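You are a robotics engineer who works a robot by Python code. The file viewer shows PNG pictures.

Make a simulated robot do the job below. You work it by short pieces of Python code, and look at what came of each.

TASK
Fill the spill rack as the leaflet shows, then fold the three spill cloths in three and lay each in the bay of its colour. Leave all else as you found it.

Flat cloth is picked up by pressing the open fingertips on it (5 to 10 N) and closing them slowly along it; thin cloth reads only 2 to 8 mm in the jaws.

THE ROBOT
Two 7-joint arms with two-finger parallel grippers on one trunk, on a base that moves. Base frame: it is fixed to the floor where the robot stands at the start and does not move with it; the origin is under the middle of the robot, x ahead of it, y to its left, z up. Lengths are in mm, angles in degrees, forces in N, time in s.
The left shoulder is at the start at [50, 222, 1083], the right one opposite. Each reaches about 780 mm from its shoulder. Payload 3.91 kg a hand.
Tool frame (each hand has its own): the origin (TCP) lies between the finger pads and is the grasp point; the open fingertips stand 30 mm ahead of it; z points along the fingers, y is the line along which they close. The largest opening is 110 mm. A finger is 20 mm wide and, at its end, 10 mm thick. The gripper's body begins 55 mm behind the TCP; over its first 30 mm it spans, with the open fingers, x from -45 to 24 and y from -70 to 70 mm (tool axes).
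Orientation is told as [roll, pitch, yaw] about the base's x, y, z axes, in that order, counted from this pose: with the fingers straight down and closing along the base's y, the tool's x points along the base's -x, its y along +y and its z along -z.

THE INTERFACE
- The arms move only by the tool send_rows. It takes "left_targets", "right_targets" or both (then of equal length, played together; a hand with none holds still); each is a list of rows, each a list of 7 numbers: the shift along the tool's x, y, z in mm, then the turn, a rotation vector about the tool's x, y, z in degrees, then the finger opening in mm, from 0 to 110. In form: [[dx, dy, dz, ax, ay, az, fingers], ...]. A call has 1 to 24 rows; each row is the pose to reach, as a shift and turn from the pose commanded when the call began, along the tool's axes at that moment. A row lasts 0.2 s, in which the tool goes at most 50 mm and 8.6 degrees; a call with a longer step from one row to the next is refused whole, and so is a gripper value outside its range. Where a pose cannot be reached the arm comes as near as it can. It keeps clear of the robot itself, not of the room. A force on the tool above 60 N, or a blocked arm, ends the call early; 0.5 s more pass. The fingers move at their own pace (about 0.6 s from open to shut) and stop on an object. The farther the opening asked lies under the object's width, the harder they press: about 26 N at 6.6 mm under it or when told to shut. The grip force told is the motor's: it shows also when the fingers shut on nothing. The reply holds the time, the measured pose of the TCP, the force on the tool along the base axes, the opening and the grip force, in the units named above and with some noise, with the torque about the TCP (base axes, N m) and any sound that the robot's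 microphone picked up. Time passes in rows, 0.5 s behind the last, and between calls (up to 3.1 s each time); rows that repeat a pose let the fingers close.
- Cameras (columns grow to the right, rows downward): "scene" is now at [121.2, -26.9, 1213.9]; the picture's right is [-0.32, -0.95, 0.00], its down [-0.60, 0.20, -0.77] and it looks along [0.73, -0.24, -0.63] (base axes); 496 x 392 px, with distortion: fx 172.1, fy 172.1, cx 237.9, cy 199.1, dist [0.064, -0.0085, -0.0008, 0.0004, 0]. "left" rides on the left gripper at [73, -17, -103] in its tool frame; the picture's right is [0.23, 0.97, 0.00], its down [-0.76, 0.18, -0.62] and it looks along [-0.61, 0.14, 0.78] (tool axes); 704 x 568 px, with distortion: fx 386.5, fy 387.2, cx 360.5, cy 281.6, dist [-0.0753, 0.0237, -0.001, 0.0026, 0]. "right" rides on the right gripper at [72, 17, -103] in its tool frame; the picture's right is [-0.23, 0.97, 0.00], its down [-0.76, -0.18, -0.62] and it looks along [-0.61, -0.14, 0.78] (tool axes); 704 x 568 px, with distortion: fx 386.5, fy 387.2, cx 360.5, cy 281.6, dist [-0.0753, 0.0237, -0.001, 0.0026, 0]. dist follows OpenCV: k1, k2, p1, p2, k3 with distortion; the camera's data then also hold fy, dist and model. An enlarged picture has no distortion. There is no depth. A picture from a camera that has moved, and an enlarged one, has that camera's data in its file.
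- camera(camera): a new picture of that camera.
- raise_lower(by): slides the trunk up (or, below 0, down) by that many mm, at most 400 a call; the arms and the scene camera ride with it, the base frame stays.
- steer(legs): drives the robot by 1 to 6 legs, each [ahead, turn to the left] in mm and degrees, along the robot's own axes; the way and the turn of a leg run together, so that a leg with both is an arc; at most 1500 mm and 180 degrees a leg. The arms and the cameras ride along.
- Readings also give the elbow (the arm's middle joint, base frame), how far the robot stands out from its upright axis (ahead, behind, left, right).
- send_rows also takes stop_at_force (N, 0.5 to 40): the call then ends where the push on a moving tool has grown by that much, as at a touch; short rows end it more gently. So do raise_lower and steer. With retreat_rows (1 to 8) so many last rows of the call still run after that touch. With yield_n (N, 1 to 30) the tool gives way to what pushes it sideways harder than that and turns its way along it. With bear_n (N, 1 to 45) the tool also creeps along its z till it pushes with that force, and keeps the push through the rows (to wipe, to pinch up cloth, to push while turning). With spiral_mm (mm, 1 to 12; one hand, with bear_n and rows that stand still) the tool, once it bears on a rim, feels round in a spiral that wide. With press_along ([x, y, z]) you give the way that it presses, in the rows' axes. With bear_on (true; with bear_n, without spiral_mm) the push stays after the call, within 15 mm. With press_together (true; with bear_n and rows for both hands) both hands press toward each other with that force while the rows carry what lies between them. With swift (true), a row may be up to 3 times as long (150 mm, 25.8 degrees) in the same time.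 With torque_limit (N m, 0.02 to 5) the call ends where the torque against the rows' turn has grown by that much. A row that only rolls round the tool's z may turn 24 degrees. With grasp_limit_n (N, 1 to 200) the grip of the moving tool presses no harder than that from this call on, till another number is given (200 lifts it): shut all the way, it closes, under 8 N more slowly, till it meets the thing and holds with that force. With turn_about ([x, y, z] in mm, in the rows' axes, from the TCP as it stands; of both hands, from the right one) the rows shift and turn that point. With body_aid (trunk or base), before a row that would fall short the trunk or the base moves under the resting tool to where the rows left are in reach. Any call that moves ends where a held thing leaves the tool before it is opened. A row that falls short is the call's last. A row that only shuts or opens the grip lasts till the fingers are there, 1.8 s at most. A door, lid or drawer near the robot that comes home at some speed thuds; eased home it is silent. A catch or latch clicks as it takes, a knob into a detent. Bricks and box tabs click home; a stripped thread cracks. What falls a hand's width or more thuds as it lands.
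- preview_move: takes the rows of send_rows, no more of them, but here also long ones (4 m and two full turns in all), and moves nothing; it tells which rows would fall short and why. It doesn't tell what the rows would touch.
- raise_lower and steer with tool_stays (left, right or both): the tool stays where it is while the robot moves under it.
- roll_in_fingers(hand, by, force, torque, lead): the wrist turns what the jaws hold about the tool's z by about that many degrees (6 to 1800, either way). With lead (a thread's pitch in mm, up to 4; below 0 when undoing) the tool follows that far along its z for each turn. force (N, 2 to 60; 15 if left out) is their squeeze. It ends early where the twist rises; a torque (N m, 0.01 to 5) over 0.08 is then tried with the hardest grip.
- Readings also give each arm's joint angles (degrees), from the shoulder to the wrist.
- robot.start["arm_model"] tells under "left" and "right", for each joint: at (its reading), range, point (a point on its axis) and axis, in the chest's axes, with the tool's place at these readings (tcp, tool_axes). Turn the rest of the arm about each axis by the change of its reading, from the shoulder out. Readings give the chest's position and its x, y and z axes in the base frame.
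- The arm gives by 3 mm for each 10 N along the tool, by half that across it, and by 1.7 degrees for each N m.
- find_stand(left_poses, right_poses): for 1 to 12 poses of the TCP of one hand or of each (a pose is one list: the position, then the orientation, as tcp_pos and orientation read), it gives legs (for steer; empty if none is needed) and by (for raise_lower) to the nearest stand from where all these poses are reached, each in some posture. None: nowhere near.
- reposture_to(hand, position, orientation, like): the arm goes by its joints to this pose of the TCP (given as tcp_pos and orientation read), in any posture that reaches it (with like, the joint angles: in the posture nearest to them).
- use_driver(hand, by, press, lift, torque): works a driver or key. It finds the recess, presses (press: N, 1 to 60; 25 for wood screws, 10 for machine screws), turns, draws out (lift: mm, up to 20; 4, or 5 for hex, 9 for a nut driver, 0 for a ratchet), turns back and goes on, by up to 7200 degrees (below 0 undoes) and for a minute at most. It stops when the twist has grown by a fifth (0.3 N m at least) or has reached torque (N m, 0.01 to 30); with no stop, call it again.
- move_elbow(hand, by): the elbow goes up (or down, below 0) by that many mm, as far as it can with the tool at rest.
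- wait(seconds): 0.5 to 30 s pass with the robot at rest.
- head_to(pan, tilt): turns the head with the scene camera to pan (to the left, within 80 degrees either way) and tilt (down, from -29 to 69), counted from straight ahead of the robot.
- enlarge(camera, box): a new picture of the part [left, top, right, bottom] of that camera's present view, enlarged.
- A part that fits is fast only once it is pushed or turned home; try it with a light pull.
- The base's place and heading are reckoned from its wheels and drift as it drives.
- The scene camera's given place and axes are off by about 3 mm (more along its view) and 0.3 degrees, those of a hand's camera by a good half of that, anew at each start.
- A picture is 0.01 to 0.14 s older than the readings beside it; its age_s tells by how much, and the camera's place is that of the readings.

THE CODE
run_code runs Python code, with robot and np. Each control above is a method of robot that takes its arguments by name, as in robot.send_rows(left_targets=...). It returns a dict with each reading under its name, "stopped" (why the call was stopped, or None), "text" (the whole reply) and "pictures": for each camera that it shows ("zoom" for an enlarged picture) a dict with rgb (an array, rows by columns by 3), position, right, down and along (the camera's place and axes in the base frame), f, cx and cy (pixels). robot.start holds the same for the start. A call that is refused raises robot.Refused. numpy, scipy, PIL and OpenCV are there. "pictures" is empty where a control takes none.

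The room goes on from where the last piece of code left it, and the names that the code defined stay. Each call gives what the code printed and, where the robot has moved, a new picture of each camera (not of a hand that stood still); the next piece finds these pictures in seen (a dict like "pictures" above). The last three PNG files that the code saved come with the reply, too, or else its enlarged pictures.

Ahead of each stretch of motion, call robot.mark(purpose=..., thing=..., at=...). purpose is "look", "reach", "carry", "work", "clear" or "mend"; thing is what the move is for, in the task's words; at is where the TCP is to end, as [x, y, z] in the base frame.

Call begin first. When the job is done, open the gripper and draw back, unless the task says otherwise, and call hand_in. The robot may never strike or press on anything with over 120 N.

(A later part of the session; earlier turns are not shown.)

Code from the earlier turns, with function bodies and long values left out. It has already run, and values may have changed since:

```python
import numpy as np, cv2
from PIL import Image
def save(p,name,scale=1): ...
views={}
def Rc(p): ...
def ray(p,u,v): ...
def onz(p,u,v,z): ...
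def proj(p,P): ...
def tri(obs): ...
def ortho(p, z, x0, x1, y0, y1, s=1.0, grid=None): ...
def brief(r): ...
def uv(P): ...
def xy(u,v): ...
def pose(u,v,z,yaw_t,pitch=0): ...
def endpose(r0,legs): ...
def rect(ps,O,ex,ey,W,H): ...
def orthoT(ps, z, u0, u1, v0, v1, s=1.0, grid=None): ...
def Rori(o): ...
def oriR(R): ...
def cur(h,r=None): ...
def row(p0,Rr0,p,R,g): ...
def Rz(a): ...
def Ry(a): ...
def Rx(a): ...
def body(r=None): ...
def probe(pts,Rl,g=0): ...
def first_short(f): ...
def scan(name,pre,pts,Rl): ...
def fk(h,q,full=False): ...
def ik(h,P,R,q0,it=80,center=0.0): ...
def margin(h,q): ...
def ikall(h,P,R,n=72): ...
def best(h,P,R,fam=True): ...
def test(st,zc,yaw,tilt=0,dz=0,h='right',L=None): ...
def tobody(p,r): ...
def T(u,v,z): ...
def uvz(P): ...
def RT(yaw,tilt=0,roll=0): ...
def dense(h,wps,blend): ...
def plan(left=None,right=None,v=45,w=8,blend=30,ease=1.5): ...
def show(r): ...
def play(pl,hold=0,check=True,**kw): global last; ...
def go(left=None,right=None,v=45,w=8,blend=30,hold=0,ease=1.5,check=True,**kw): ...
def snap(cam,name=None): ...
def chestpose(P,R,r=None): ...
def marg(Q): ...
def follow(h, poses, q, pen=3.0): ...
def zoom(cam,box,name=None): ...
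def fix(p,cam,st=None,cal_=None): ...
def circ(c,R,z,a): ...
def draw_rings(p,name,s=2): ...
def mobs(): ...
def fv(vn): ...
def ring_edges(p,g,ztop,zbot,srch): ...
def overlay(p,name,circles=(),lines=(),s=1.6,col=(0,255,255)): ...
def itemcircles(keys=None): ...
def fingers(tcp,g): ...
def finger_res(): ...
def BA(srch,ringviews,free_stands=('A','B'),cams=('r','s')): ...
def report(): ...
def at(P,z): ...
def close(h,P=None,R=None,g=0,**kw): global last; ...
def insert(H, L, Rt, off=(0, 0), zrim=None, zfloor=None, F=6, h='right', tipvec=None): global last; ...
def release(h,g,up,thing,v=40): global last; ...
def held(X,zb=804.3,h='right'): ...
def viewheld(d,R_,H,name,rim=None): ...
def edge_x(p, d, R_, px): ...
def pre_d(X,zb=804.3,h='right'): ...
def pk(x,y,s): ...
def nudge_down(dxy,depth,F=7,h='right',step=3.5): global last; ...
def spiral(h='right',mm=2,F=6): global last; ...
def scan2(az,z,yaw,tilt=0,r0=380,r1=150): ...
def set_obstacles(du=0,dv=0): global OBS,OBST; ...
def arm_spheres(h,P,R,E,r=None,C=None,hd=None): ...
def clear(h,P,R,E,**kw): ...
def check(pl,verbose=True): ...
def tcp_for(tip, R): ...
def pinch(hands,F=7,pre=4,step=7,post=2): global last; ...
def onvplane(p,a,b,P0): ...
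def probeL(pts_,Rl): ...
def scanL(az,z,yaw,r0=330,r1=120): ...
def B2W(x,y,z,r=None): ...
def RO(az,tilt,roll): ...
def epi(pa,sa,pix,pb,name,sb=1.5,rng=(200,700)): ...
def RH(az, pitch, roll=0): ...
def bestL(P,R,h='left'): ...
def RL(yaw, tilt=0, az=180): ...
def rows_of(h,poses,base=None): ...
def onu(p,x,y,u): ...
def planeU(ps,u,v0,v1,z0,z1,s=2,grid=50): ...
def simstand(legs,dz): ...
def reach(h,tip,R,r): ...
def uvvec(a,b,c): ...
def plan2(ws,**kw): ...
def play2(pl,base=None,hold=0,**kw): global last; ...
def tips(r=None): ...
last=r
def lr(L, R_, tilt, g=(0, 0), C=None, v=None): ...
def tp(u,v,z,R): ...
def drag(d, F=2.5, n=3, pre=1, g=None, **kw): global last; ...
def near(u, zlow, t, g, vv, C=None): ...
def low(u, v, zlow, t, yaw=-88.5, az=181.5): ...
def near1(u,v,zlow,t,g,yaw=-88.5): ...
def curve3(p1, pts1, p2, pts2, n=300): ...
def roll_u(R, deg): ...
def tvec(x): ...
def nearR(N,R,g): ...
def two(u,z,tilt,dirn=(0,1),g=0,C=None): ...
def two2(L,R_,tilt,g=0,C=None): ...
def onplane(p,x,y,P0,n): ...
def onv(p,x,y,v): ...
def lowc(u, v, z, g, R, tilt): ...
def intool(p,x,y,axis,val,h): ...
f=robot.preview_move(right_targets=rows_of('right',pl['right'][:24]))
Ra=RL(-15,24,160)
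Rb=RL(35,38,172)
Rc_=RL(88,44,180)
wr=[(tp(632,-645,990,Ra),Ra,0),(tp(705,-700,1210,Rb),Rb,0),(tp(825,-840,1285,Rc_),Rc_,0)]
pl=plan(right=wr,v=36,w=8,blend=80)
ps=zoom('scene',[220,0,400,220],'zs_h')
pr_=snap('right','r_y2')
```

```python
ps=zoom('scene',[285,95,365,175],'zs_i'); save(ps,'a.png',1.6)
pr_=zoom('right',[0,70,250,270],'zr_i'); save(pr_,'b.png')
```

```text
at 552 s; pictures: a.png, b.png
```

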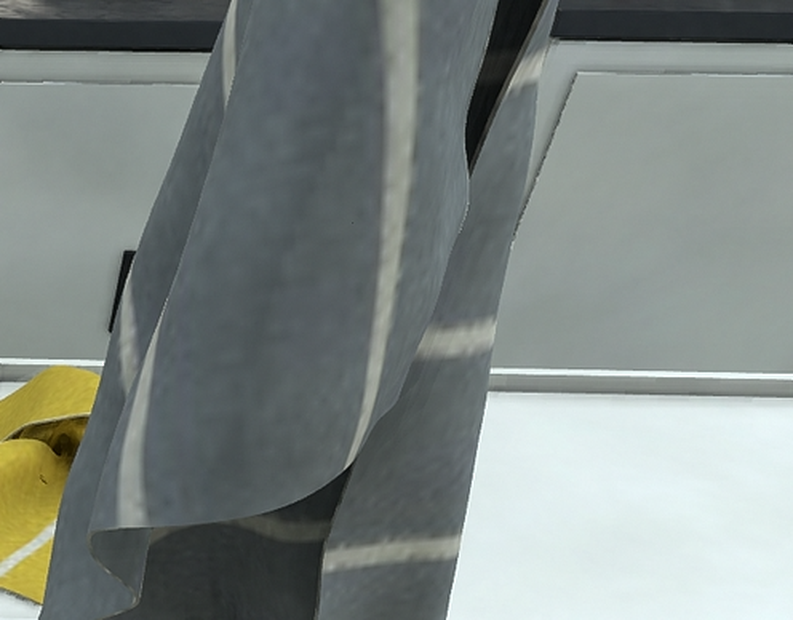

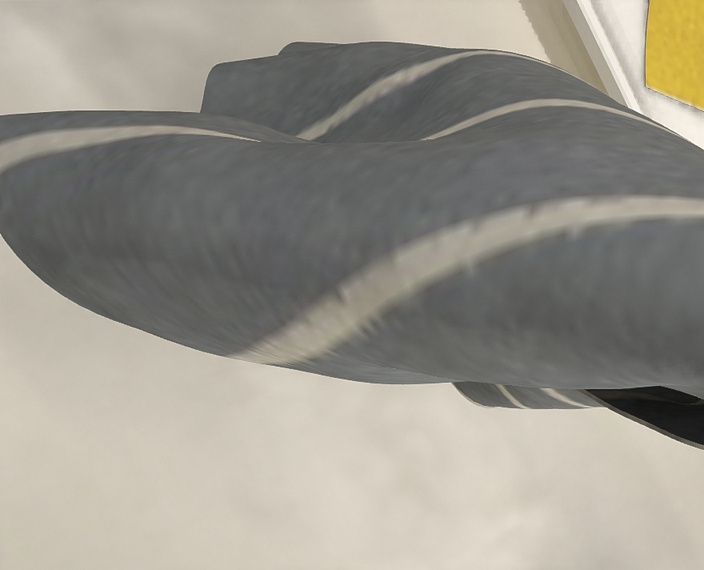

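```python
for tip in ((780,-900,1280),(760,-920,1270),(800,-880,1290)):
    for yaw,t,az in ((180,60,180),(180,75,180),(180,90,180),(165,75,165),(150,75,150),(195,75,195)):
        print(tip,yaw,t,az,reach('right',T(*tip),RL(yaw,t,az),last))
for yaw,t,az in ((0,80,180),(-20,80,160),(-40,80,140),(-60,80,120),(-20,60,160)):
    print('L',yaw,t,az,reach('left',T(800,-910,1045),RL(yaw,t,az),last))
```

```text
(780, -900, 1280) 180 60 180 (411, 26, [140, 37, -96, 99, -104, 89, -111])
(780, -900, 1280) 180 75 180 (361, 28, [142, 41, -102, 112, -120, 84, -99])
(780, -900, 1280) 180 90 180 (321, 23, [142, 42, -110, 121, -139, 83, -86])
(780, -900, 1280) 165 75 165 (390, 21, [146, 28, -109, 105, -116, 94, -89])
(780, -900, 1280) 150 75 150 (430, 17, [151, 14, -121, 94, -106, 98, -81])
(780, -900, 1280) 195 75 195 (349, 29, [141, 51, -100, 115, -116, 68, -111])
(760, -920, 1270) 180 60 180 (424, 30, [139, 33, -100, 95, -105, 85, -109])
(760, -920, 1270) 180 75 180 (376, 31, [136, 37, -100, 108, -124, 84, -99])
(760, -920, 1270) 180 90 180 (340, 24, [146, 35, -119, 117, -139, 78, -80])
(760, -920, 1270) 165 75 165 (407, 25, [145, 24, -113, 100, -116, 90, -87])
(760, -920, 1270) 150 75 150 (449, 21, [149, 10, -124, 88, -105, 94, -80])
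(760, -920, 1270) 195 75 195 (362, 32, [134, 47, -97, 112, -121, 69, -110])
(800, -880, 1290) 180 60 180 (400, 25, [145, 40, -98, 102, -100, 89, -111])
(800, -880, 1290) 180 75 180 (348, 28, [142, 45, -98, 115, -118, 87, -102])
(800, -880, 1290) 180 90 180 (305, 19, [149, 45, -113, 125, -135, 82, -87])
(800, -880, 1290) 165 75 165 (374, 19, [151, 32, -111, 109, -113, 94, -89])
(800, -880, 1290) 150 75 150 (412, 14, [153, 19, -118, 99, -106, 101, -82])
(800, -880, 1290) 195 75 195 (338, 27, [141, 55, -96, 117, -113, 72, -115])
L 0 80 180 (422, 11, [110, -12, -109, 96, -152, 85, 114])
L -20 80 160 (386, 4, [139, -18, -135, 106, -160, 53, 152])
L -40 80 140 (388, 7, [49, 3, -50, 105, -157, 52, 21])
L -60 80 120 (427, 44, [87, 21, -90, 94, -105, 9, 13])
L -20 60 160 (414, 27, [102, 4, -92, 98, -136, 65, 78])
at 552 s; pictures: none, as the robot has not moved
```

```python
Rh=RL(167,78,167)
wr=[(tp(795,-875,1292,Rh),Rh,0)]
pl=plan(right=wr,v=25,w=6.5); print(check(pl))
robot.mark(purpose='work',thing='grey cloth',at=wr[-1][0].tolist())
r=play2(pl); print(tips(),last['right_joint angles'])
```

```text
right rows 16 clear (298, 'bays', 'upper') row 1 margin 8 end q [146.0, 35.0, -106.0, 111.0, -120.0, 95.0, -91.0] elbow [1058.  -640.9 1311.1]
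{'right': 298}
t555.6 | L [911.4, -1201.4, 1023.9] ori [-22.0, 0.7, -88.3] F [1.0, 0.2, 0.2] g 30.6/0N | R [824.4, -881.8, 1298.8] ori [-1.0, -77.9, 167.8] F [0.6, 0.0, 0.0] g 2.5/24N  ["right joints allow a turn about the tool's z of: [280.0, -90.0]", 'stops so far: 1']
{'left': [900.2, -1201.4, 996.1], 'right': [795.8, -875.1, 1292.5]} [145.7, 35.6, -105.4, 111.4, -120.4, 96.0, -91.7]
at 556 s; pictures: scene, right
```

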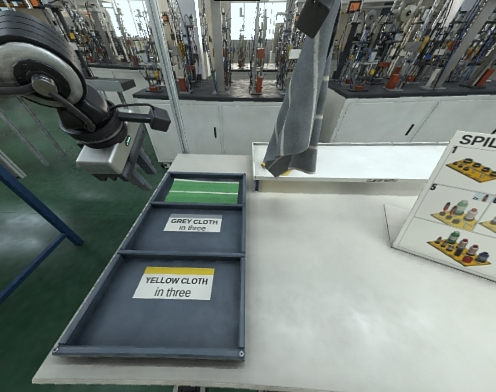

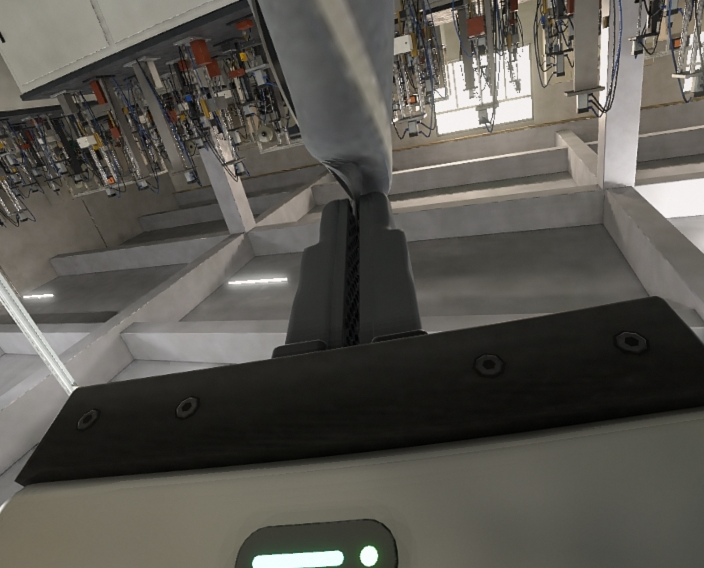

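```python
ps=zoom('scene',[205,0,385,220],'zs_h'); save(ps,'a.png',1.8)
pr_=snap('right','r_y2'); save(pr_,'b.png')
```

```text
at 560 s; pictures: a.png, b.png
```

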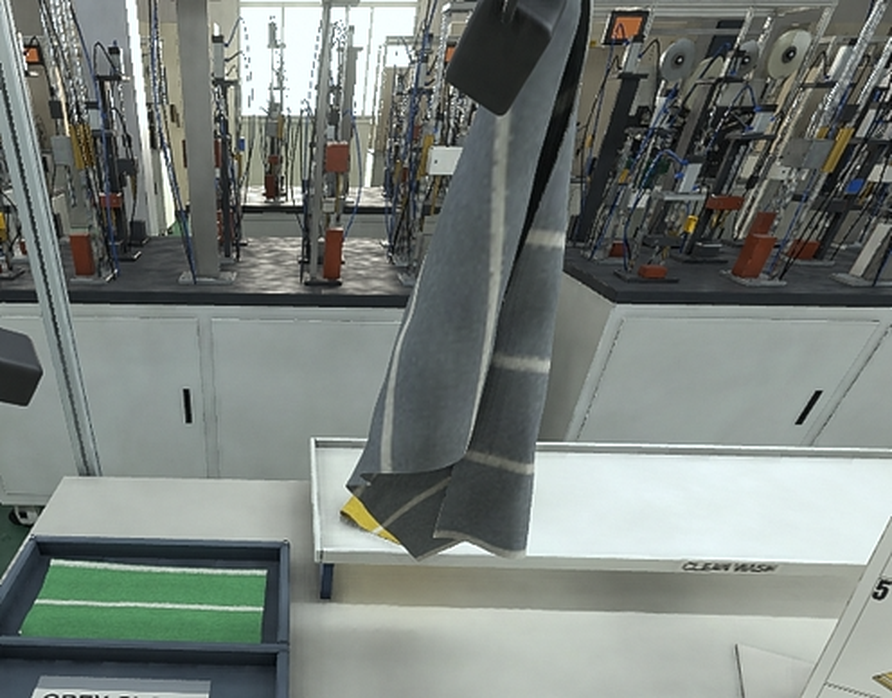

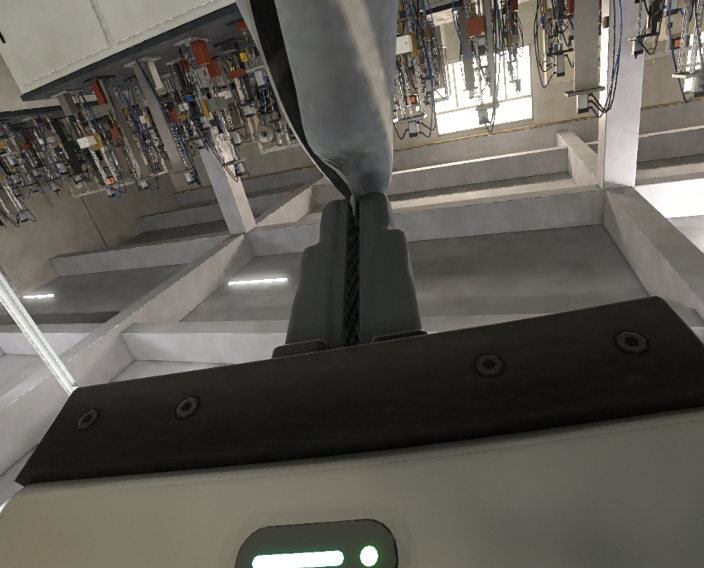

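```python
p0=snap('scene','s_y2')
im=orthoT([fix(p0,'s')],801,660,1220,-1100,-350,1.2,50); Image.fromarray(im).save('a.png')
ps=zoom('scene',[255,120,335,190],'zs_i'); save(ps,'b.png',1.6)
S=fix(views['zs_h'],'s')
for nm,q in (('c4',(435,533)),('fold',(525,555)),('s5',(465,455)),('s4',(495,360)),('s3',(525,238)),('c3',(418,560)),('lfold',(347,487)),('st2',(387,472)),('st1',(462,458))):
    x,y=pk(*q,1.8); print(nm,[uvz(onplane(S,x,y,T(u,0,0),uvvec(1,0,0)))[1:].round().tolist() for u in (740,770,800,830,860)])
```

```text
c4 [[-856.0, 935.0], [-864.0, 954.0], [-872.0, 973.0], [-881.0, 992.0], [-889.0, 1011.0]]
fold [[-768.0, 915.0], [-782.0, 935.0], [-796.0, 956.0], [-810.0, 976.0], [-824.0, 996.0]]
s5 [[-846.0, 1012.0], [-855.0, 1026.0], [-864.0, 1040.0], [-873.0, 1054.0], [-882.0, 1068.0]]
s4 [[-842.0, 1087.0], [-851.0, 1096.0], [-861.0, 1105.0], [-870.0, 1114.0], [-879.0, 1124.0]]
s3 [[-843.0, 1163.0], [-852.0, 1167.0], [-862.0, 1171.0], [-871.0, 1176.0], [-880.0, 1180.0]]
c3 [[-866.0, 904.0], [-873.0, 926.0], [-881.0, 946.0], [-889.0, 968.0], [-897.0, 988.0]]
lfold [[-941.0, 979.0], [-944.0, 995.0], [-946.0, 1011.0], [-949.0, 1027.0], [-952.0, 1044.0]]
st2 [[-908.0, 994.0], [-913.0, 1009.0], [-918.0, 1025.0], [-923.0, 1040.0], [-928.0, 1055.0]]
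st1 [[-848.0, 1009.0], [-857.0, 1023.0], [-866.0, 1038.0], [-875.0, 1052.0], [-884.0, 1066.0]]
at 560 s; pictures: a.png, b.png
```

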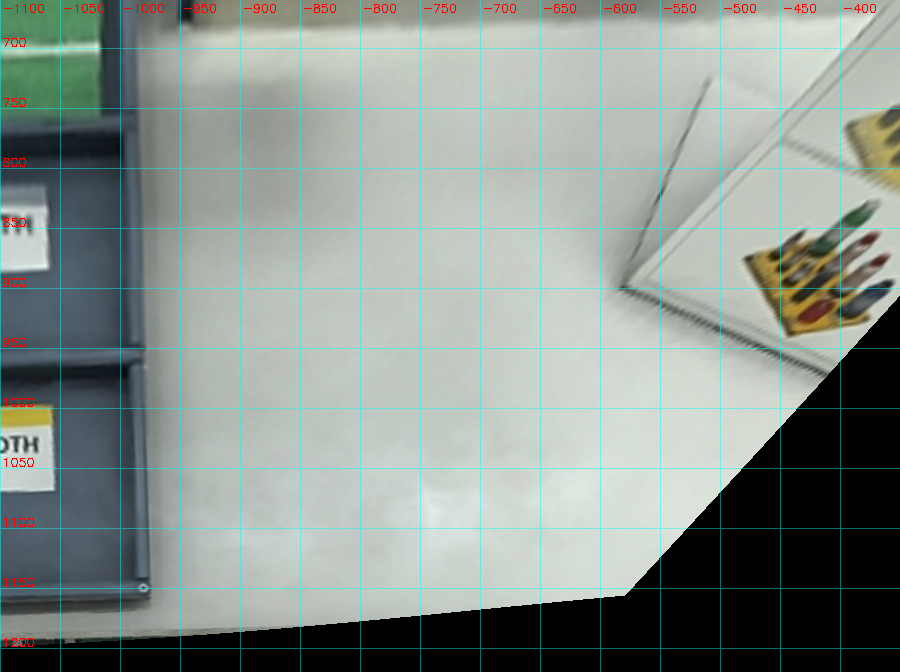

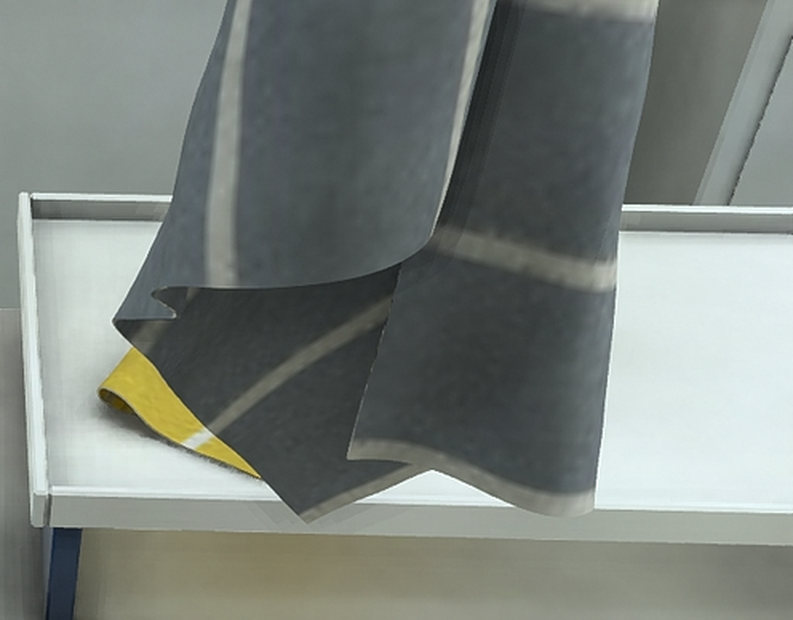

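```python
def LR(u,v,z,yaw,t,az,g=0): 
    R=RL(yaw,t,az); return (tp(u,v,z,R),R,g)
PR,RRh=cur('right')
wl=[LR(850,-1060,985,-70,60,135,40),LR(835,-935,985,-60,85,120,40),LR(790,-858,985,-60,85,120,0),LR(770,-930,1040,-75,55,140),LR(750,-965,1085,-90,32,180),LR(745,-965,1050,-90,30,180),LR(860,-965,945,-90,30,180),LR(975,-965,825,-90,30,180)]
wr=[(PR,RRh,0)]*3+[LR(770,-760,1220,172,65,172),LR(750,-637,1085,180,55,180),LR(745,-637,1050,180,52,180),LR(860,-637,945,180,40,180),LR(975,-637,830,180,20,180)]
for i in range(3,8):
    print(i,reach('left',wl[i][0]+30*wl[i][1][:,2],wl[i][1],last),reach('right',wr[i][0]+30*wr[i][1][:,2],wr[i][1],last))
pl=plan(left=wl,right=wr,v=30,w=7,blend=10); print(check(pl))
```

```text
3 (447, 35, [98, 12, -88, 89, -112, 46, 2]) (338, 27, [136, 63, -98, 117, -119, 88, -111])
4 (540, 13, [113, -10, -90, 54, -95, 81, -36]) (345, 28, [39, 88, -15, 116, -116, 68, -140])
5 (541, 12, [110, -11, -92, 53, -95, 79, -36]) (348, 29, [31, 86, -13, 115, -117, 67, -140])
6 (425, 24, [95, 1, -89, 95, -115, 87, -7]) (264, 10, [134, -13, 123, 134, 116, 59, 61])
7 (346, 24, [82, 1, -102, 116, -132, 91, 16]) (232, 3, [158, 33, 140, 141, -15, -16, 156])
left rows 41 clear (26, 'bays', 'body') row 41 margin 13 end q [99.0, -4.0, -113.0, 116.0, -122.0, 76.0, 27.0] elbow [ 1027.2 -1219.4  1139.2]
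right rows 41 clear (73, 'leaflet', 'body') row 30 margin -10 end q [134.0, 129.0, -135.0, 141.0, -123.0, 88.0, -150.0] elbow [1299.2 -506.5  970.9]
{'left': 26, 'right': 73}
at 560 s; pictures: none, as the robot has not moved
```

```python
def mm(h,pose,r):
    x=reach(h,pose[0]+30*pose[1][:,2],pose[1],r); return (x[0],x[1],None if x[1] is None else x[2][6])
for legs,dz_ in (([[-90,-11.7]],0),([[-90,-11.7]],100),([[-130,-11.7]],0),([[-130,-11.7]],100),([[-110,-22]],60)):
    r_=simstand(legs,dz_); c=uvz(r_['chest position']); print('==',legs,dz_,c)
    print(' R start',[(u,t,mm('right',LR(u,-640,1065,180,t,180),r_)) for u in (1000,1040) for t in (25,45,65)])
    print(' L start',[(u,t,mm('left',LR(u,-965,1065,-90,t,180),r_)) for u in (1000,1040) for t in (15,35)])
    print(' end',[(u,t,mm('left',LR(u,-965,840,-90,t,180),r_),mm('right',LR(u,-640,825,180,t,180),r_)) for u in (770,810) for t in (10,25)])
    print(' pinch',[(u,mm('left',LR(u+232,-850,803,0,0,180),r_),[mm('right',LR(u,-850,803,180,t,180),r_) for t in (0,10,18)]) for u in (775,815)])
```

```text
== [[-90, -11.7]] 0 [1414.7 -964.6 1103.3]
 R start [(1000, 25, (332, 25, -137)), (1000, 45, (260, 9, -133)), (1000, 65, (202, None, None)), (1040, 25, (300, 18, -135)), (1040, 45, (230, 2, -133)), (1040, 65, (171, None, None))]
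 L start [(1000, 15, (418, 35, -12)), (1000, 35, (356, 31, 7)), (1040, 15, (389, 35, -6)), (1040, 35, (330, 25, 13))]
 end [(770, 10, (601, None, None), (569, 19, 152)), (770, 25, (553, 22, -37), (518, 18, -154)), (810, 10, (564, 19, -46), (530, 16, 151)), (810, 25, (517, 29, -28), (479, 27, -145))]
 pinch [(775, (498, 16, 79), [(604, None, None), (568, 23, -149), (540, 36, -136)]), (815, (470, 17, 87), [(565, 23, -149), (529, 36, -136), (502, 45, -127)])]
== [[-90, -11.7]] 100 [1414.7 -964.6 1203.3]
 R start [(1000, 25, (296, 17, -134)), (1000, 45, (233, 3, 53)), (1000, 65, (199, None, None)), (1040, 25, (260, 9, -133)), (1040, 45, (198, None, None)), (1040, 65, (168, None, None))]
 L start [(1000, 15, (387, 38, -2)), (1000, 35, (329, 24, 15)), (1040, 15, (356, 31, 6)), (1040, 35, (301, 18, 23))]
 end [(770, 10, (617, None, None), (588, None, None)), (770, 25, (573, 16, -42), (542, 16, -156)), (810, 10, (581, 12, -53), (550, 17, 152)), (810, 25, (538, 26, -29), (505, 28, -144))]
 pinch [(775, (524, 13, 73), [(626, None, None), (591, None, None), (566, 31, -141)]), (815, (497, 16, 81), [(588, None, None), (554, 32, -140), (529, 40, -130)])]
== [[-130, -11.7]] 0 [1454.4 -960.5 1103.3]
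 R start [(1000, 25, (364, 31, -139)), (1000, 45, (292, 16, -131)), (1000, 65, (234, 3, 46)), (1040, 25, (330, 25, -137)), (1040, 45, (259, 8, -131)), (1040, 65, (199, None, None))]
 L start [(1000, 15, (446, 34, -21)), (1000, 35, (381, 37, 0)), (1040, 15, (415, 35, -13)), (1040, 35, (353, 30, 7))]
 end [(770, 10, (637, None, None), (607, None, None)), (770, 25, (587, None, None), (556, 16, 152)), (810, 10, (600, None, None), (568, 19, 153)), (810, 25, (551, 23, -37), (517, 19, -153))]
 pinch [(775, (525, 14, 71), [(644, None, None), (607, None, None), (579, 18, -153)]), (815, (495, 16, 79), [(605, None, None), (568, 24, -148), (541, 36, -136)])]
== [[-130, -11.7]] 100 [1454.4 -960.5 1203.3]
 R start [(1000, 25, (332, 25, -135)), (1000, 45, (268, 10, -125)), (1000, 65, (232, 3, 166)), (1040, 25, (295, 16, -133)), (1040, 45, (231, 3, 53)), (1040, 65, (197, None, None))]
 L start [(1000, 15, (417, 37, -10)), (1000, 35, (356, 31, 10)), (1040, 15, (384, 38, -2)), (1040, 35, (326, 24, 15))]
 end [(770, 10, (652, None, None), (625, None, None)), (770, 25, (607, None, None), (578, 20, 152)), (810, 10, (615, None, None), (587, None, None)), (810, 25, (571, 17, -41), (541, 17, -155))]
 pinch [(775, (549, 10, 65), [(664, None, None), (629, None, None), (603, None, None)]), (815, (521, 14, 73), [(626, None, None), (591, None, None), (566, 30, -142)])]
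== [[-110, -22]] 60 [1434.7 -972.4 1163.3]
 R start [(1000, 25, (362, 32, -139)), (1000, 45, (295, 16, -124)), (1000, 65, (249, 6, -103)), (1040, 25, (326, 24, -137)), (1040, 45, (259, 8, -125)), (1040, 65, (213, None, None))]
 L start [(1000, 15, (379, 36, -3)), (1000, 35, (320, 22, 16)), (1040, 15, (350, 29, 6)), (1040, 35, (294, 16, 22))]
 end [(770, 10, (590, None, None), (637, None, None)), (770, 25, (544, 35, -33), (588, None, None)), (810, 10, (554, 33, -41), (599, None, None)), (810, 25, (509, 41, -22), (550, 10, -162))]
 pinch [(775, (495, 26, 81), [(673, None, None), (637, None, None), (610, None, None)]), (815, (469, 27, 89), [(635, None, None), (599, None, None), (572, 19, -148)])]
at 560 s; pictures: none, as the robot has not moved
```

```python
wl=[LR(850,-970,985,-60,85,120,40)]
pl=plan(left=wl,v=38,w=8); print(check(pl))
robot.mark(purpose='reach',thing='grey cloth',at=LR(790,-858,985,-60,85,120)[0].tolist())
r=play2(pl); print(tips(),last['left_joint angles'])
ps=zoom('scene',[245,110,335,190],'zs_i'); save(ps,'a.png',1.6)
pl_=snap('left','l_y3')
```

```text
left rows 12 clear (114, 'bays', 'wrist') row 12 margin 30 end q [69.0, 35.0, -84.0, 108.0, -108.0, 4.0, -0.0] elbow [ 1120.  -1399.6  1013.3]
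{'left': 114}
t562.7 | L [865.1, -995.5, 988.2] ori [-1.2, 84.9, -61.6] F [-0.5, -1.0, 0.2] g 39.7/0N | R [824.3, -881.7, 1299.0] ori [-0.5, -78.1, 167.2] F [0.0, -1.1, -0.4] g 2.5/24N  ["left joints allow a turn about the tool's z of: [230.0, -210.0]", 'stops so far: 1']
{'left': [850.3, -969.6, 985.5], 'right': [795.7, -874.9, 1292.8]} [70.6, 35.0, -85.2, 107.4, -104.6, 3.7, -2.5]
at 563 s; pictures: scene, left, a.png
```

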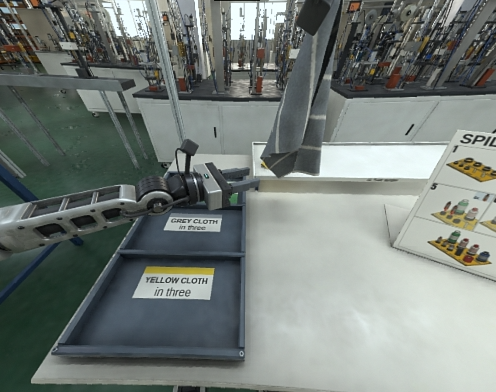

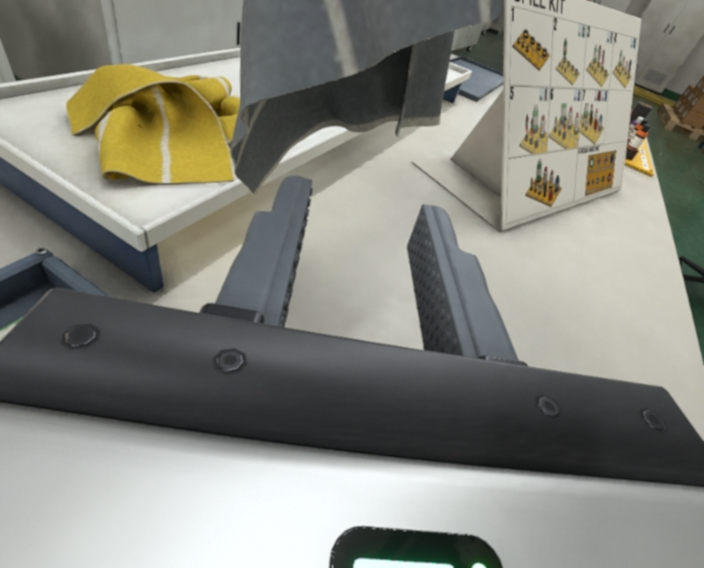

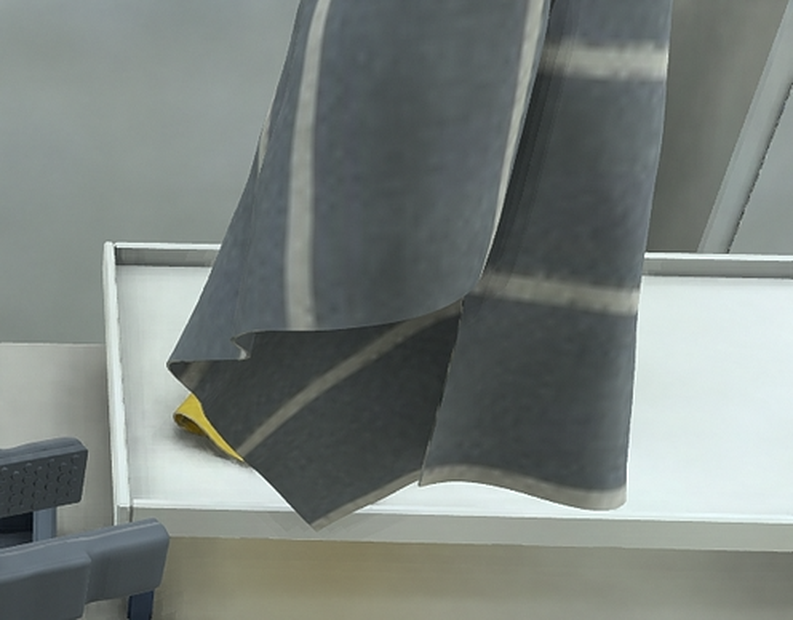

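```python
views['l_yel_side']=zoom('left',[50,40,270,210])
ps=zoom('scene',[245,110,335,190],'zs_i'); save(ps,'a.png',1.6)
pl_=zoom('left',[310,0,510,160],'zl_i'); save(pl_,'b.png'); save(views['l_yel_side'],'c.png')
```

```text
at 563 s; pictures: a.png, b.png, c.png
```

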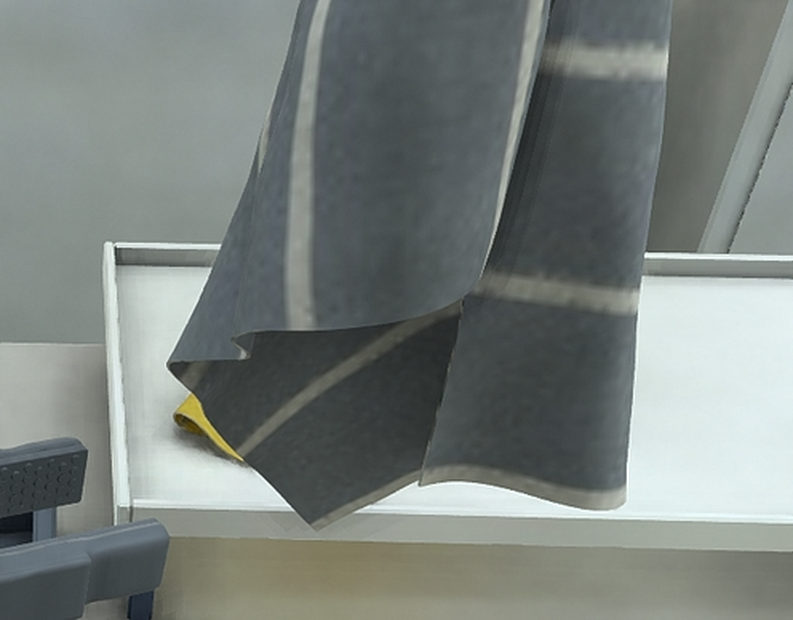

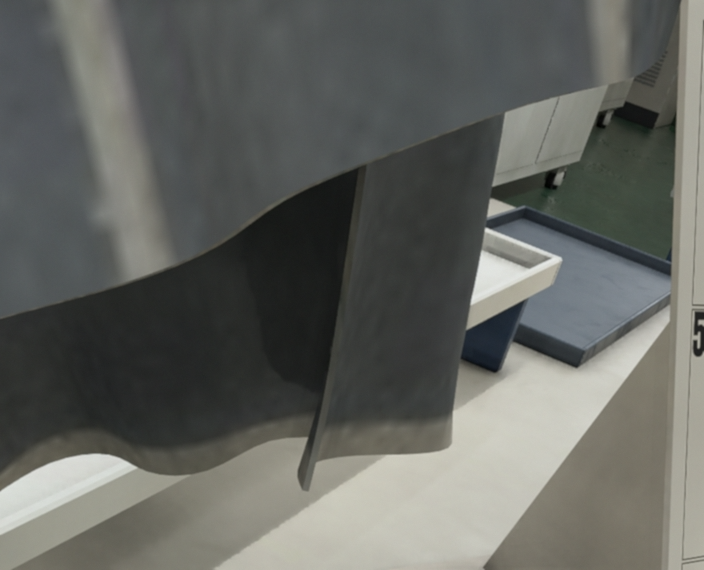

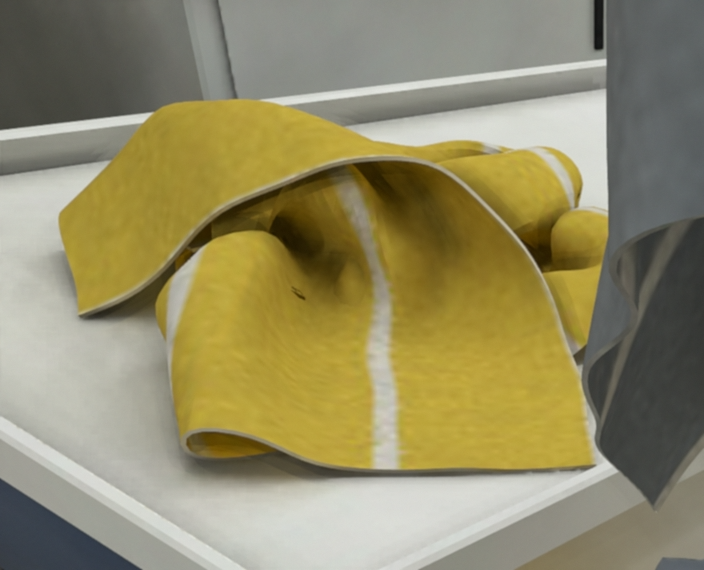

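```python
S=fix(views['zs_i'],'s'); Lc=fix(views['zl_i'],'l')
X,e=tri([(S,*pk(420,486,1.6)),(Lc,305,490)]); print('c4',uvz(X),e); c4=uvz(X)
print('edge'); 
for x in curve3(S,[pk(*q,1.6) for q in [(424,460),(434,420),(447,370),(458,320)]],Lc,[(305,490),(311,440),(326,390),(340,310),(352,230),(364,168)]): print(x)
print('hem')
for x in curve3(S,[pk(*q,1.6) for q in [(450,482),(490,486),(530,497),(570,505),(615,508)]],Lc,[(305,490),(318,462),(350,458),(400,455),(450,450)]): print(x)
X,e=tri([(S,*pk(300,330,1.6)),(Lc,148,272)]); print('stripe2 end',uvz(X),e)
X,e=tri([(S,*pk(472,293,1.6)),(Lc,615,84)]); print('stripe1 end',uvz(X),e)
X,e=tri([(S,*pk(316,528,1.6)),(fix(views['l_y3'],'l'),253,192)]); print('c3',uvz(X),e)
```

```text
c4 [ 819.4 -868.4  978.3] [1.0, 1.0]
edge
([817.8, -868.8, 986.0], 0.0, 36)
([816.8, -868.6, 1000.4], 0.0, 117)
([814.0, -867.6, 1016.5], 0.0, 218)
([811.5, -867.1, 1030.1], 1.8, 299)
hem
([815.3, -857.8, 976.4], 0.0, 15)
([810.1, -842.7, 972.1], 0.0, 32)
([804.0, -826.1, 964.4], 0.0, 22)
([797.9, -809.3, 957.8], 0.0, 23)
([791.7, -790.8, 953.1], 0.0, 44)
stripe2 end [ 801.8 -912.5 1018.6] [3.2, 3.2]
stripe1 end [ 845.2 -875.  1052.9] [3.7, 3.7]
c3 [ 717.  -876.2  889.5] [1.8, 1.8]
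at 563 s; pictures: none, as the robot has not moved
```

```python
az=112; tl=81
wl=[LR(830,-897,988,az-180,tl,az,36),LR(812,-853,987,az-180,tl,az,34)]
pl=plan(left=wl,v=22,w=6,blend=20); print(check(pl))
robot.mark(purpose='reach',thing='grey cloth',at=wl[-1][0].tolist())
pl['left']+= [(wl[-1][0],wl[-1][1],16),(wl[-1][0],wl[-1][1],0),(wl[-1][0],wl[-1][1],0)]
r=play2(pl); print(tips(),last['left_joint angles'])
ps=zoom('scene',[255,120,335,190],'zs_i'); save(ps,'a.png',1.6)
pl_=zoom('left',[260,80,460,260],'zl_i'); save(pl_,'b.png')
```

```text
left rows 7 clear (117, 'bays', 'body') row 1 margin 31 end q [97.0, 8.0, -114.0, 85.0, -106.0, -14.0, 23.0] elbow [ 1037.1 -1281.6  1126.9]
{'left': 117}
t565.6 | L [823.4, -877.5, 990.8] ori [-0.6, 81.0, -68.7] F [0.2, -0.2, -0.6] g 2.1/26N | R [824.2, -881.7, 1298.9] ori [-0.5, -78.1, 167.2] F [-0.1, -0.4, -0.1] g 2.5/24N  ["left joints allow a turn about the tool's z of: [240.0, -150.0]", 'stops so far: 1']
{'left': [812.3, -850.0, 986.1], 'right': [795.6, -875.0, 1292.7]} [95.5, 7.7, -112.6, 84.4, -106.3, -13.1, 22.9]
at 567 s; pictures: scene, left, a.png, b.png
```

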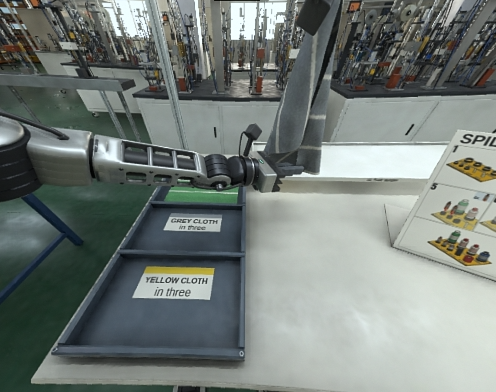

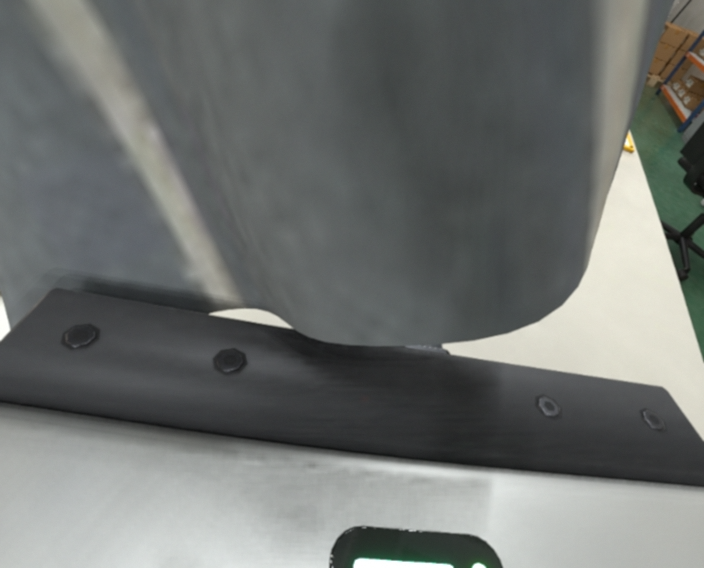

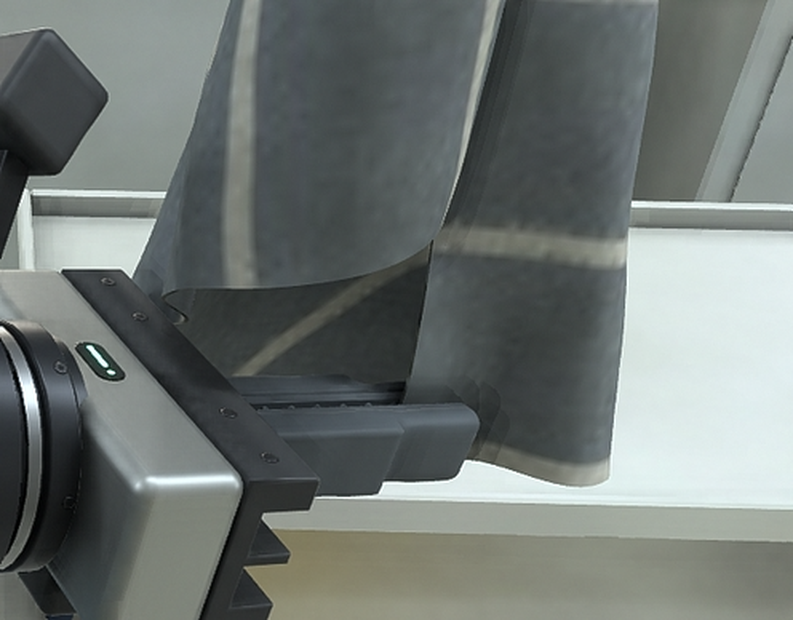

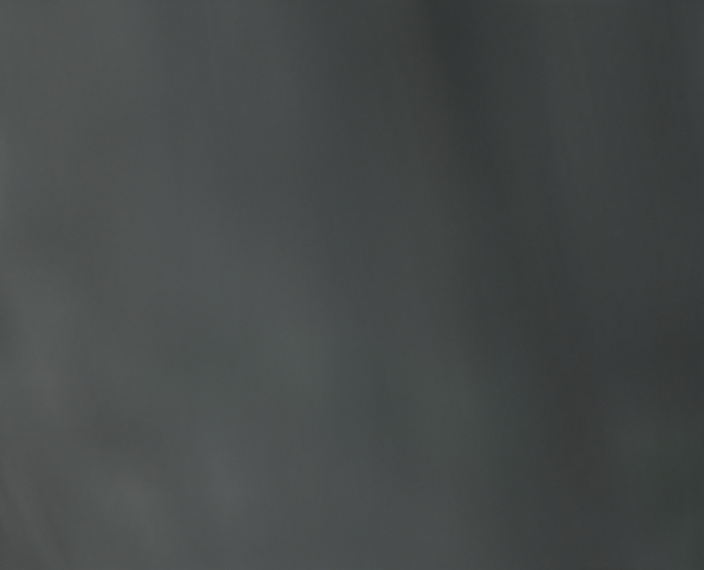

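```python
def frame(xd,zd):
    x=uvvec(*xd); x/=np.linalg.norm(x); z=uvvec(*zd); z=z-x*(x@z); z/=np.linalg.norm(z); return np.stack([x,np.cross(z,x),z],1)
def PT(p,R,g=0): return (tp(*p,R),R,g)
Rp_=[(800,-852,1282),(815,-800,1252),(855,-755,1175),(883,-734,1110)]
Lp_=[(922,-853,997),(972,-950,1036),(957,-1046,1098),(949,-1056,1110)]
zs=[(-0.3,0.93,-0.15),(-0.15,0.77,-0.62),(-0.35,0.12,-0.93)]
wl=[PT(l,frame(np.array(r_)-l,z)) for l,r_,z in zip(Lp_,Rp_,zs)]+[LR(*Lp_[-1],-78.3,24,191.7)]
wr=[LR(*Rp_[0],170,74,170),LR(*Rp_[1],176,64,176),LR(*Rp_[2],185,46,185),LR(*Rp_[3],191.7,29,191.7)]
pl=plan(left=wl,right=wr,v=30,w=7,blend=40); print(check(pl))
d=[np.linalg.norm(a[0]+30*a[1][:,2]-b[0]-30*b[1][:,2]) for a,b in zip(pl['left'],pl['right'])]; print(np.round(d))
print(robot.preview_move(left_targets=rows_of('left',pl['left']),right_targets=rows_of('right',pl['right']))['text'])
```

```text
left rows 19 clear (109, 'bays', 'fore') row 4 margin 18 end q [124.0, 17.0, -83.0, 104.0, -78.0, 97.0, -1.0] elbow [ 1101.3 -1315.2  1263.8]
right rows 19 clear (227, 'leaflet', 'body') row 19 margin 16 end q [152.0, 77.0, -113.0, 121.0, -79.0, 94.0, -136.0] elbow [1127.5 -495.4 1173.4]
{'left': 109, 'right': 227}
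[306. 304. 305. 302. 300. 297. 296. 297. 297. 296. 295. 295. 297. 302.
 307. 313. 319. 325. 329.]
every row is in reach
at 567 s; pictures: scene
```

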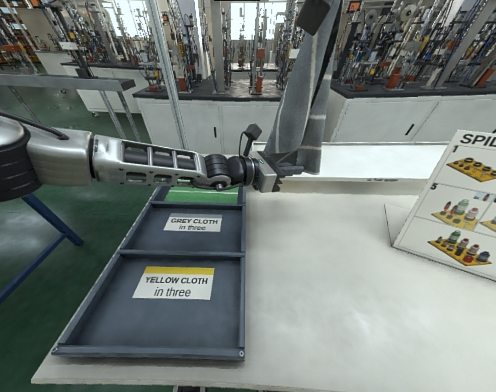

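```python
robot.mark(purpose='work',thing='grey cloth',at=wl[-1][0].tolist())
r=play2(pl,stop_at_force=None) if False else play2(pl); print(tips(),last['left_joint angles'],last['right_joint angles'])
```

```text
t570.9 | L [962.0, -1054.1, 1138.6] ori [-24.0, 0.0, -78.2] F [-0.6, 0.4, 0.3] g 2.1/26N | R [898.9, -729.7, 1137.6] ori [0.0, -28.7, -168.1] F [-0.2, -2.1, 0.1] g 2.5/24N  ["left joints allow a turn about the tool's z of: [170.0, -200.0]", "right joints allow a turn about the tool's z of: [310.0, -30.0]", 'stops so far: 1']
{'left': [950.0, -1056.6, 1111.2], 'right': [884.8, -732.7, 1111.3]} [123.4, 17.0, -82.5, 104.5, -78.6, 97.7, -1.1] [141.3, 77.4, -101.1, 121.2, -80.0, 96.8, -136.4]
at 571 s; pictures: scene, right, left
```

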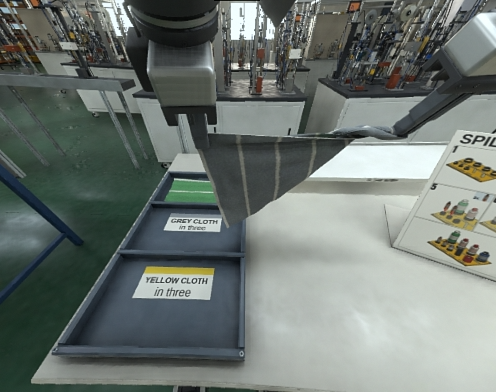

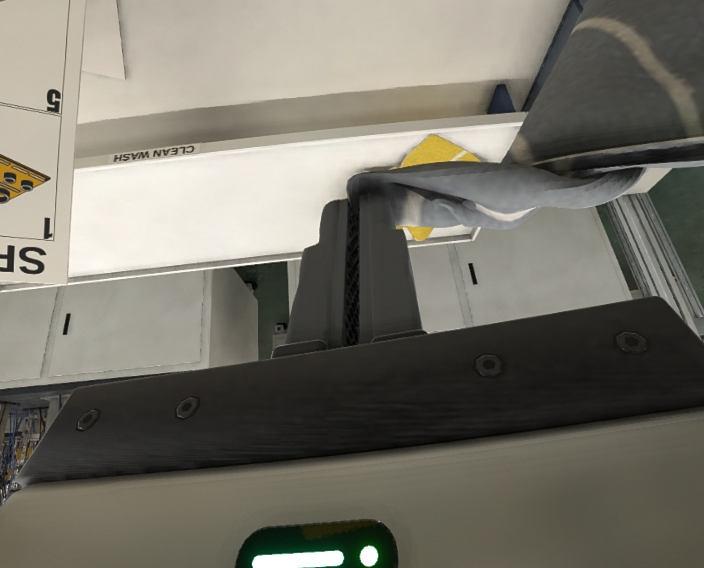

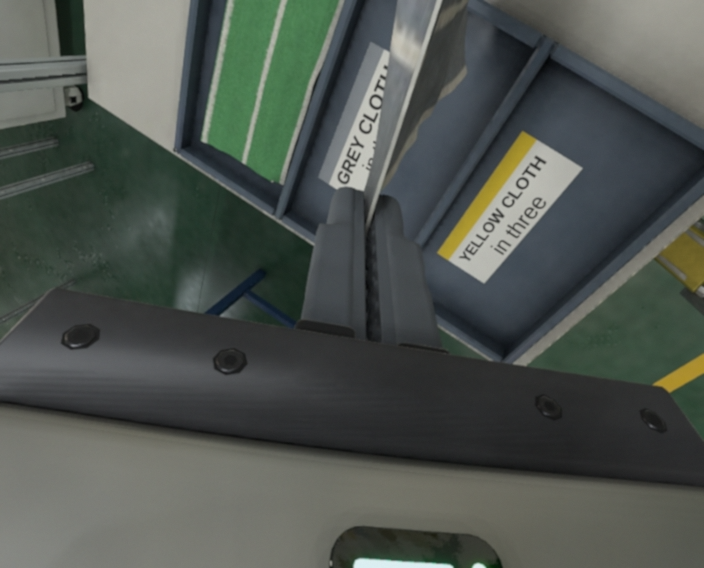

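```python
ps=zoom('scene',[290,100,420,175],'zs_i'); save(ps,'a.png',1.8)
pr_=zoom('right',[330,90,704,270],'zr_i'); save(pr_,'b.png',1.3)
ps=zoom('scene',[190,100,420,240],'zs_j'); save(ps,'c.png',1.8)
```

```text
at 573 s; pictures: a.png, b.png, c.png
```

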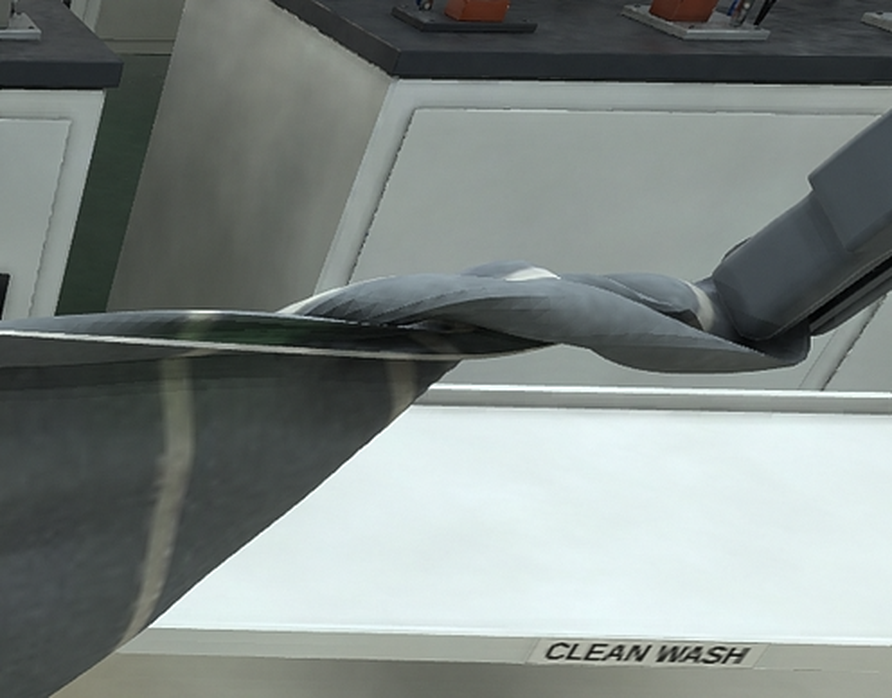

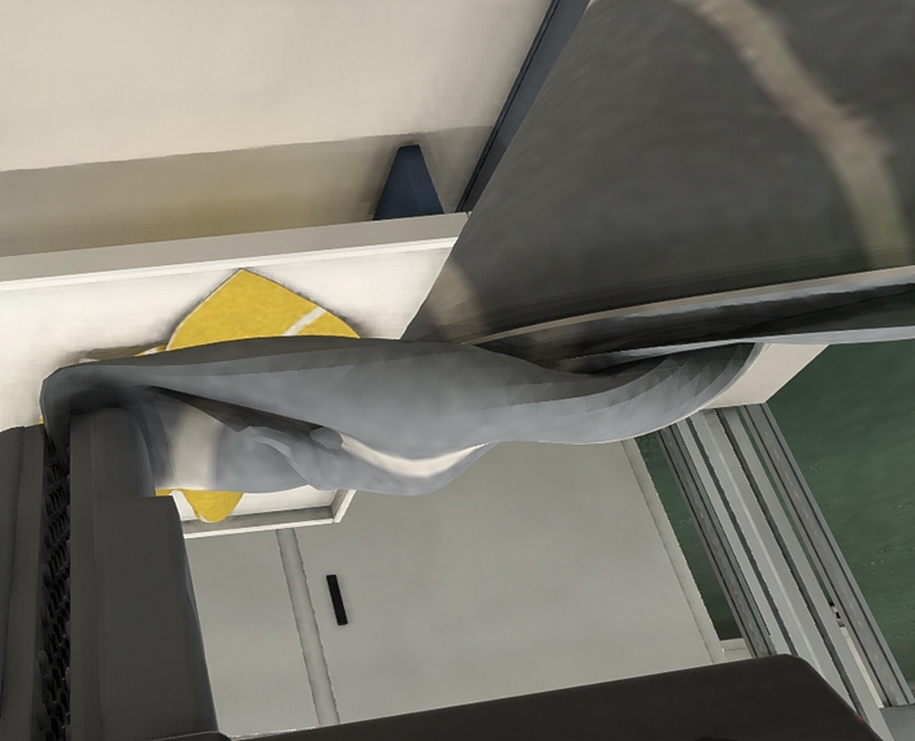

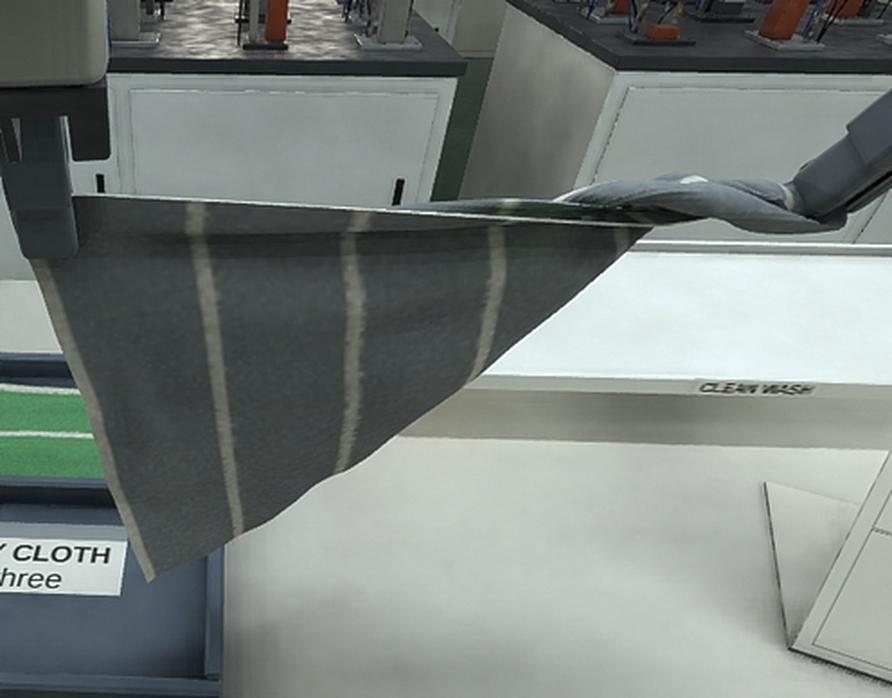

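```python
for tip in ((830,-950,1305),(860,-960,1305)):
    for yaw,t,az in ((-150,45,120),(-150,60,120),(-130,45,140),(-170,50,100),(-110,45,160)):
        print(tip,yaw,t,az,reach('left',T(*tip),RL(yaw,t,az),last))
for az in (210,230,250,270): print(az,reach('right',T(850,-900,950),RL(az-180,85,az),last),reach('right',T(880,-810,960),RL(az-180,85,az),last))
```

```text
(830, -950, 1305) -150 45 120 (561, 23, [133, 0, -89, 42, -44, 78, -108])
(830, -950, 1305) -150 60 120 (514, 37, [129, 14, -89, 66, -45, 55, -103])
(830, -950, 1305) -130 45 140 (540, 25, [137, 2, -90, 54, -57, 72, -81])
(830, -950, 1305) -170 50 100 (584, 11, [121, -11, -42, 19, -78, 98, -131])
(830, -950, 1305) -110 45 160 (537, 21, [141, -2, -92, 56, -68, 76, -57])
(860, -960, 1305) -150 45 120 (537, 30, [134, 7, -88, 55, -45, 75, -102])
(860, -960, 1305) -150 60 120 (489, 42, [126, 19, -80, 75, -54, 57, -95])
(860, -960, 1305) -130 45 140 (517, 31, [138, 8, -88, 64, -59, 72, -75])
(860, -960, 1305) -170 50 100 (559, 27, [131, 4, -92, 43, -27, 82, -129])
(860, -960, 1305) -110 45 160 (514, 26, [142, 3, -89, 65, -69, 77, -52])
210 (234, 3, [-13, 1, 3, 141, -150, 47, -21]) (213, None)
230 (277, 12, [31, 80, -59, 132, -57, -16, -56]) (273, 12, [-51, 64, 32, 132, 152, -12, 91])
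250 (342, 27, [6, 14, 19, 117, -92, 77, -52]) (343, 28, [-1, 22, 33, 116, -77, 84, -54])
270 (413, 46, [68, 71, -88, 98, -2, 50, -109]) (411, 45, [43, 84, -63, 99, -4, 63, -108])
at 573 s; pictures: none, as the robot has not moved
```

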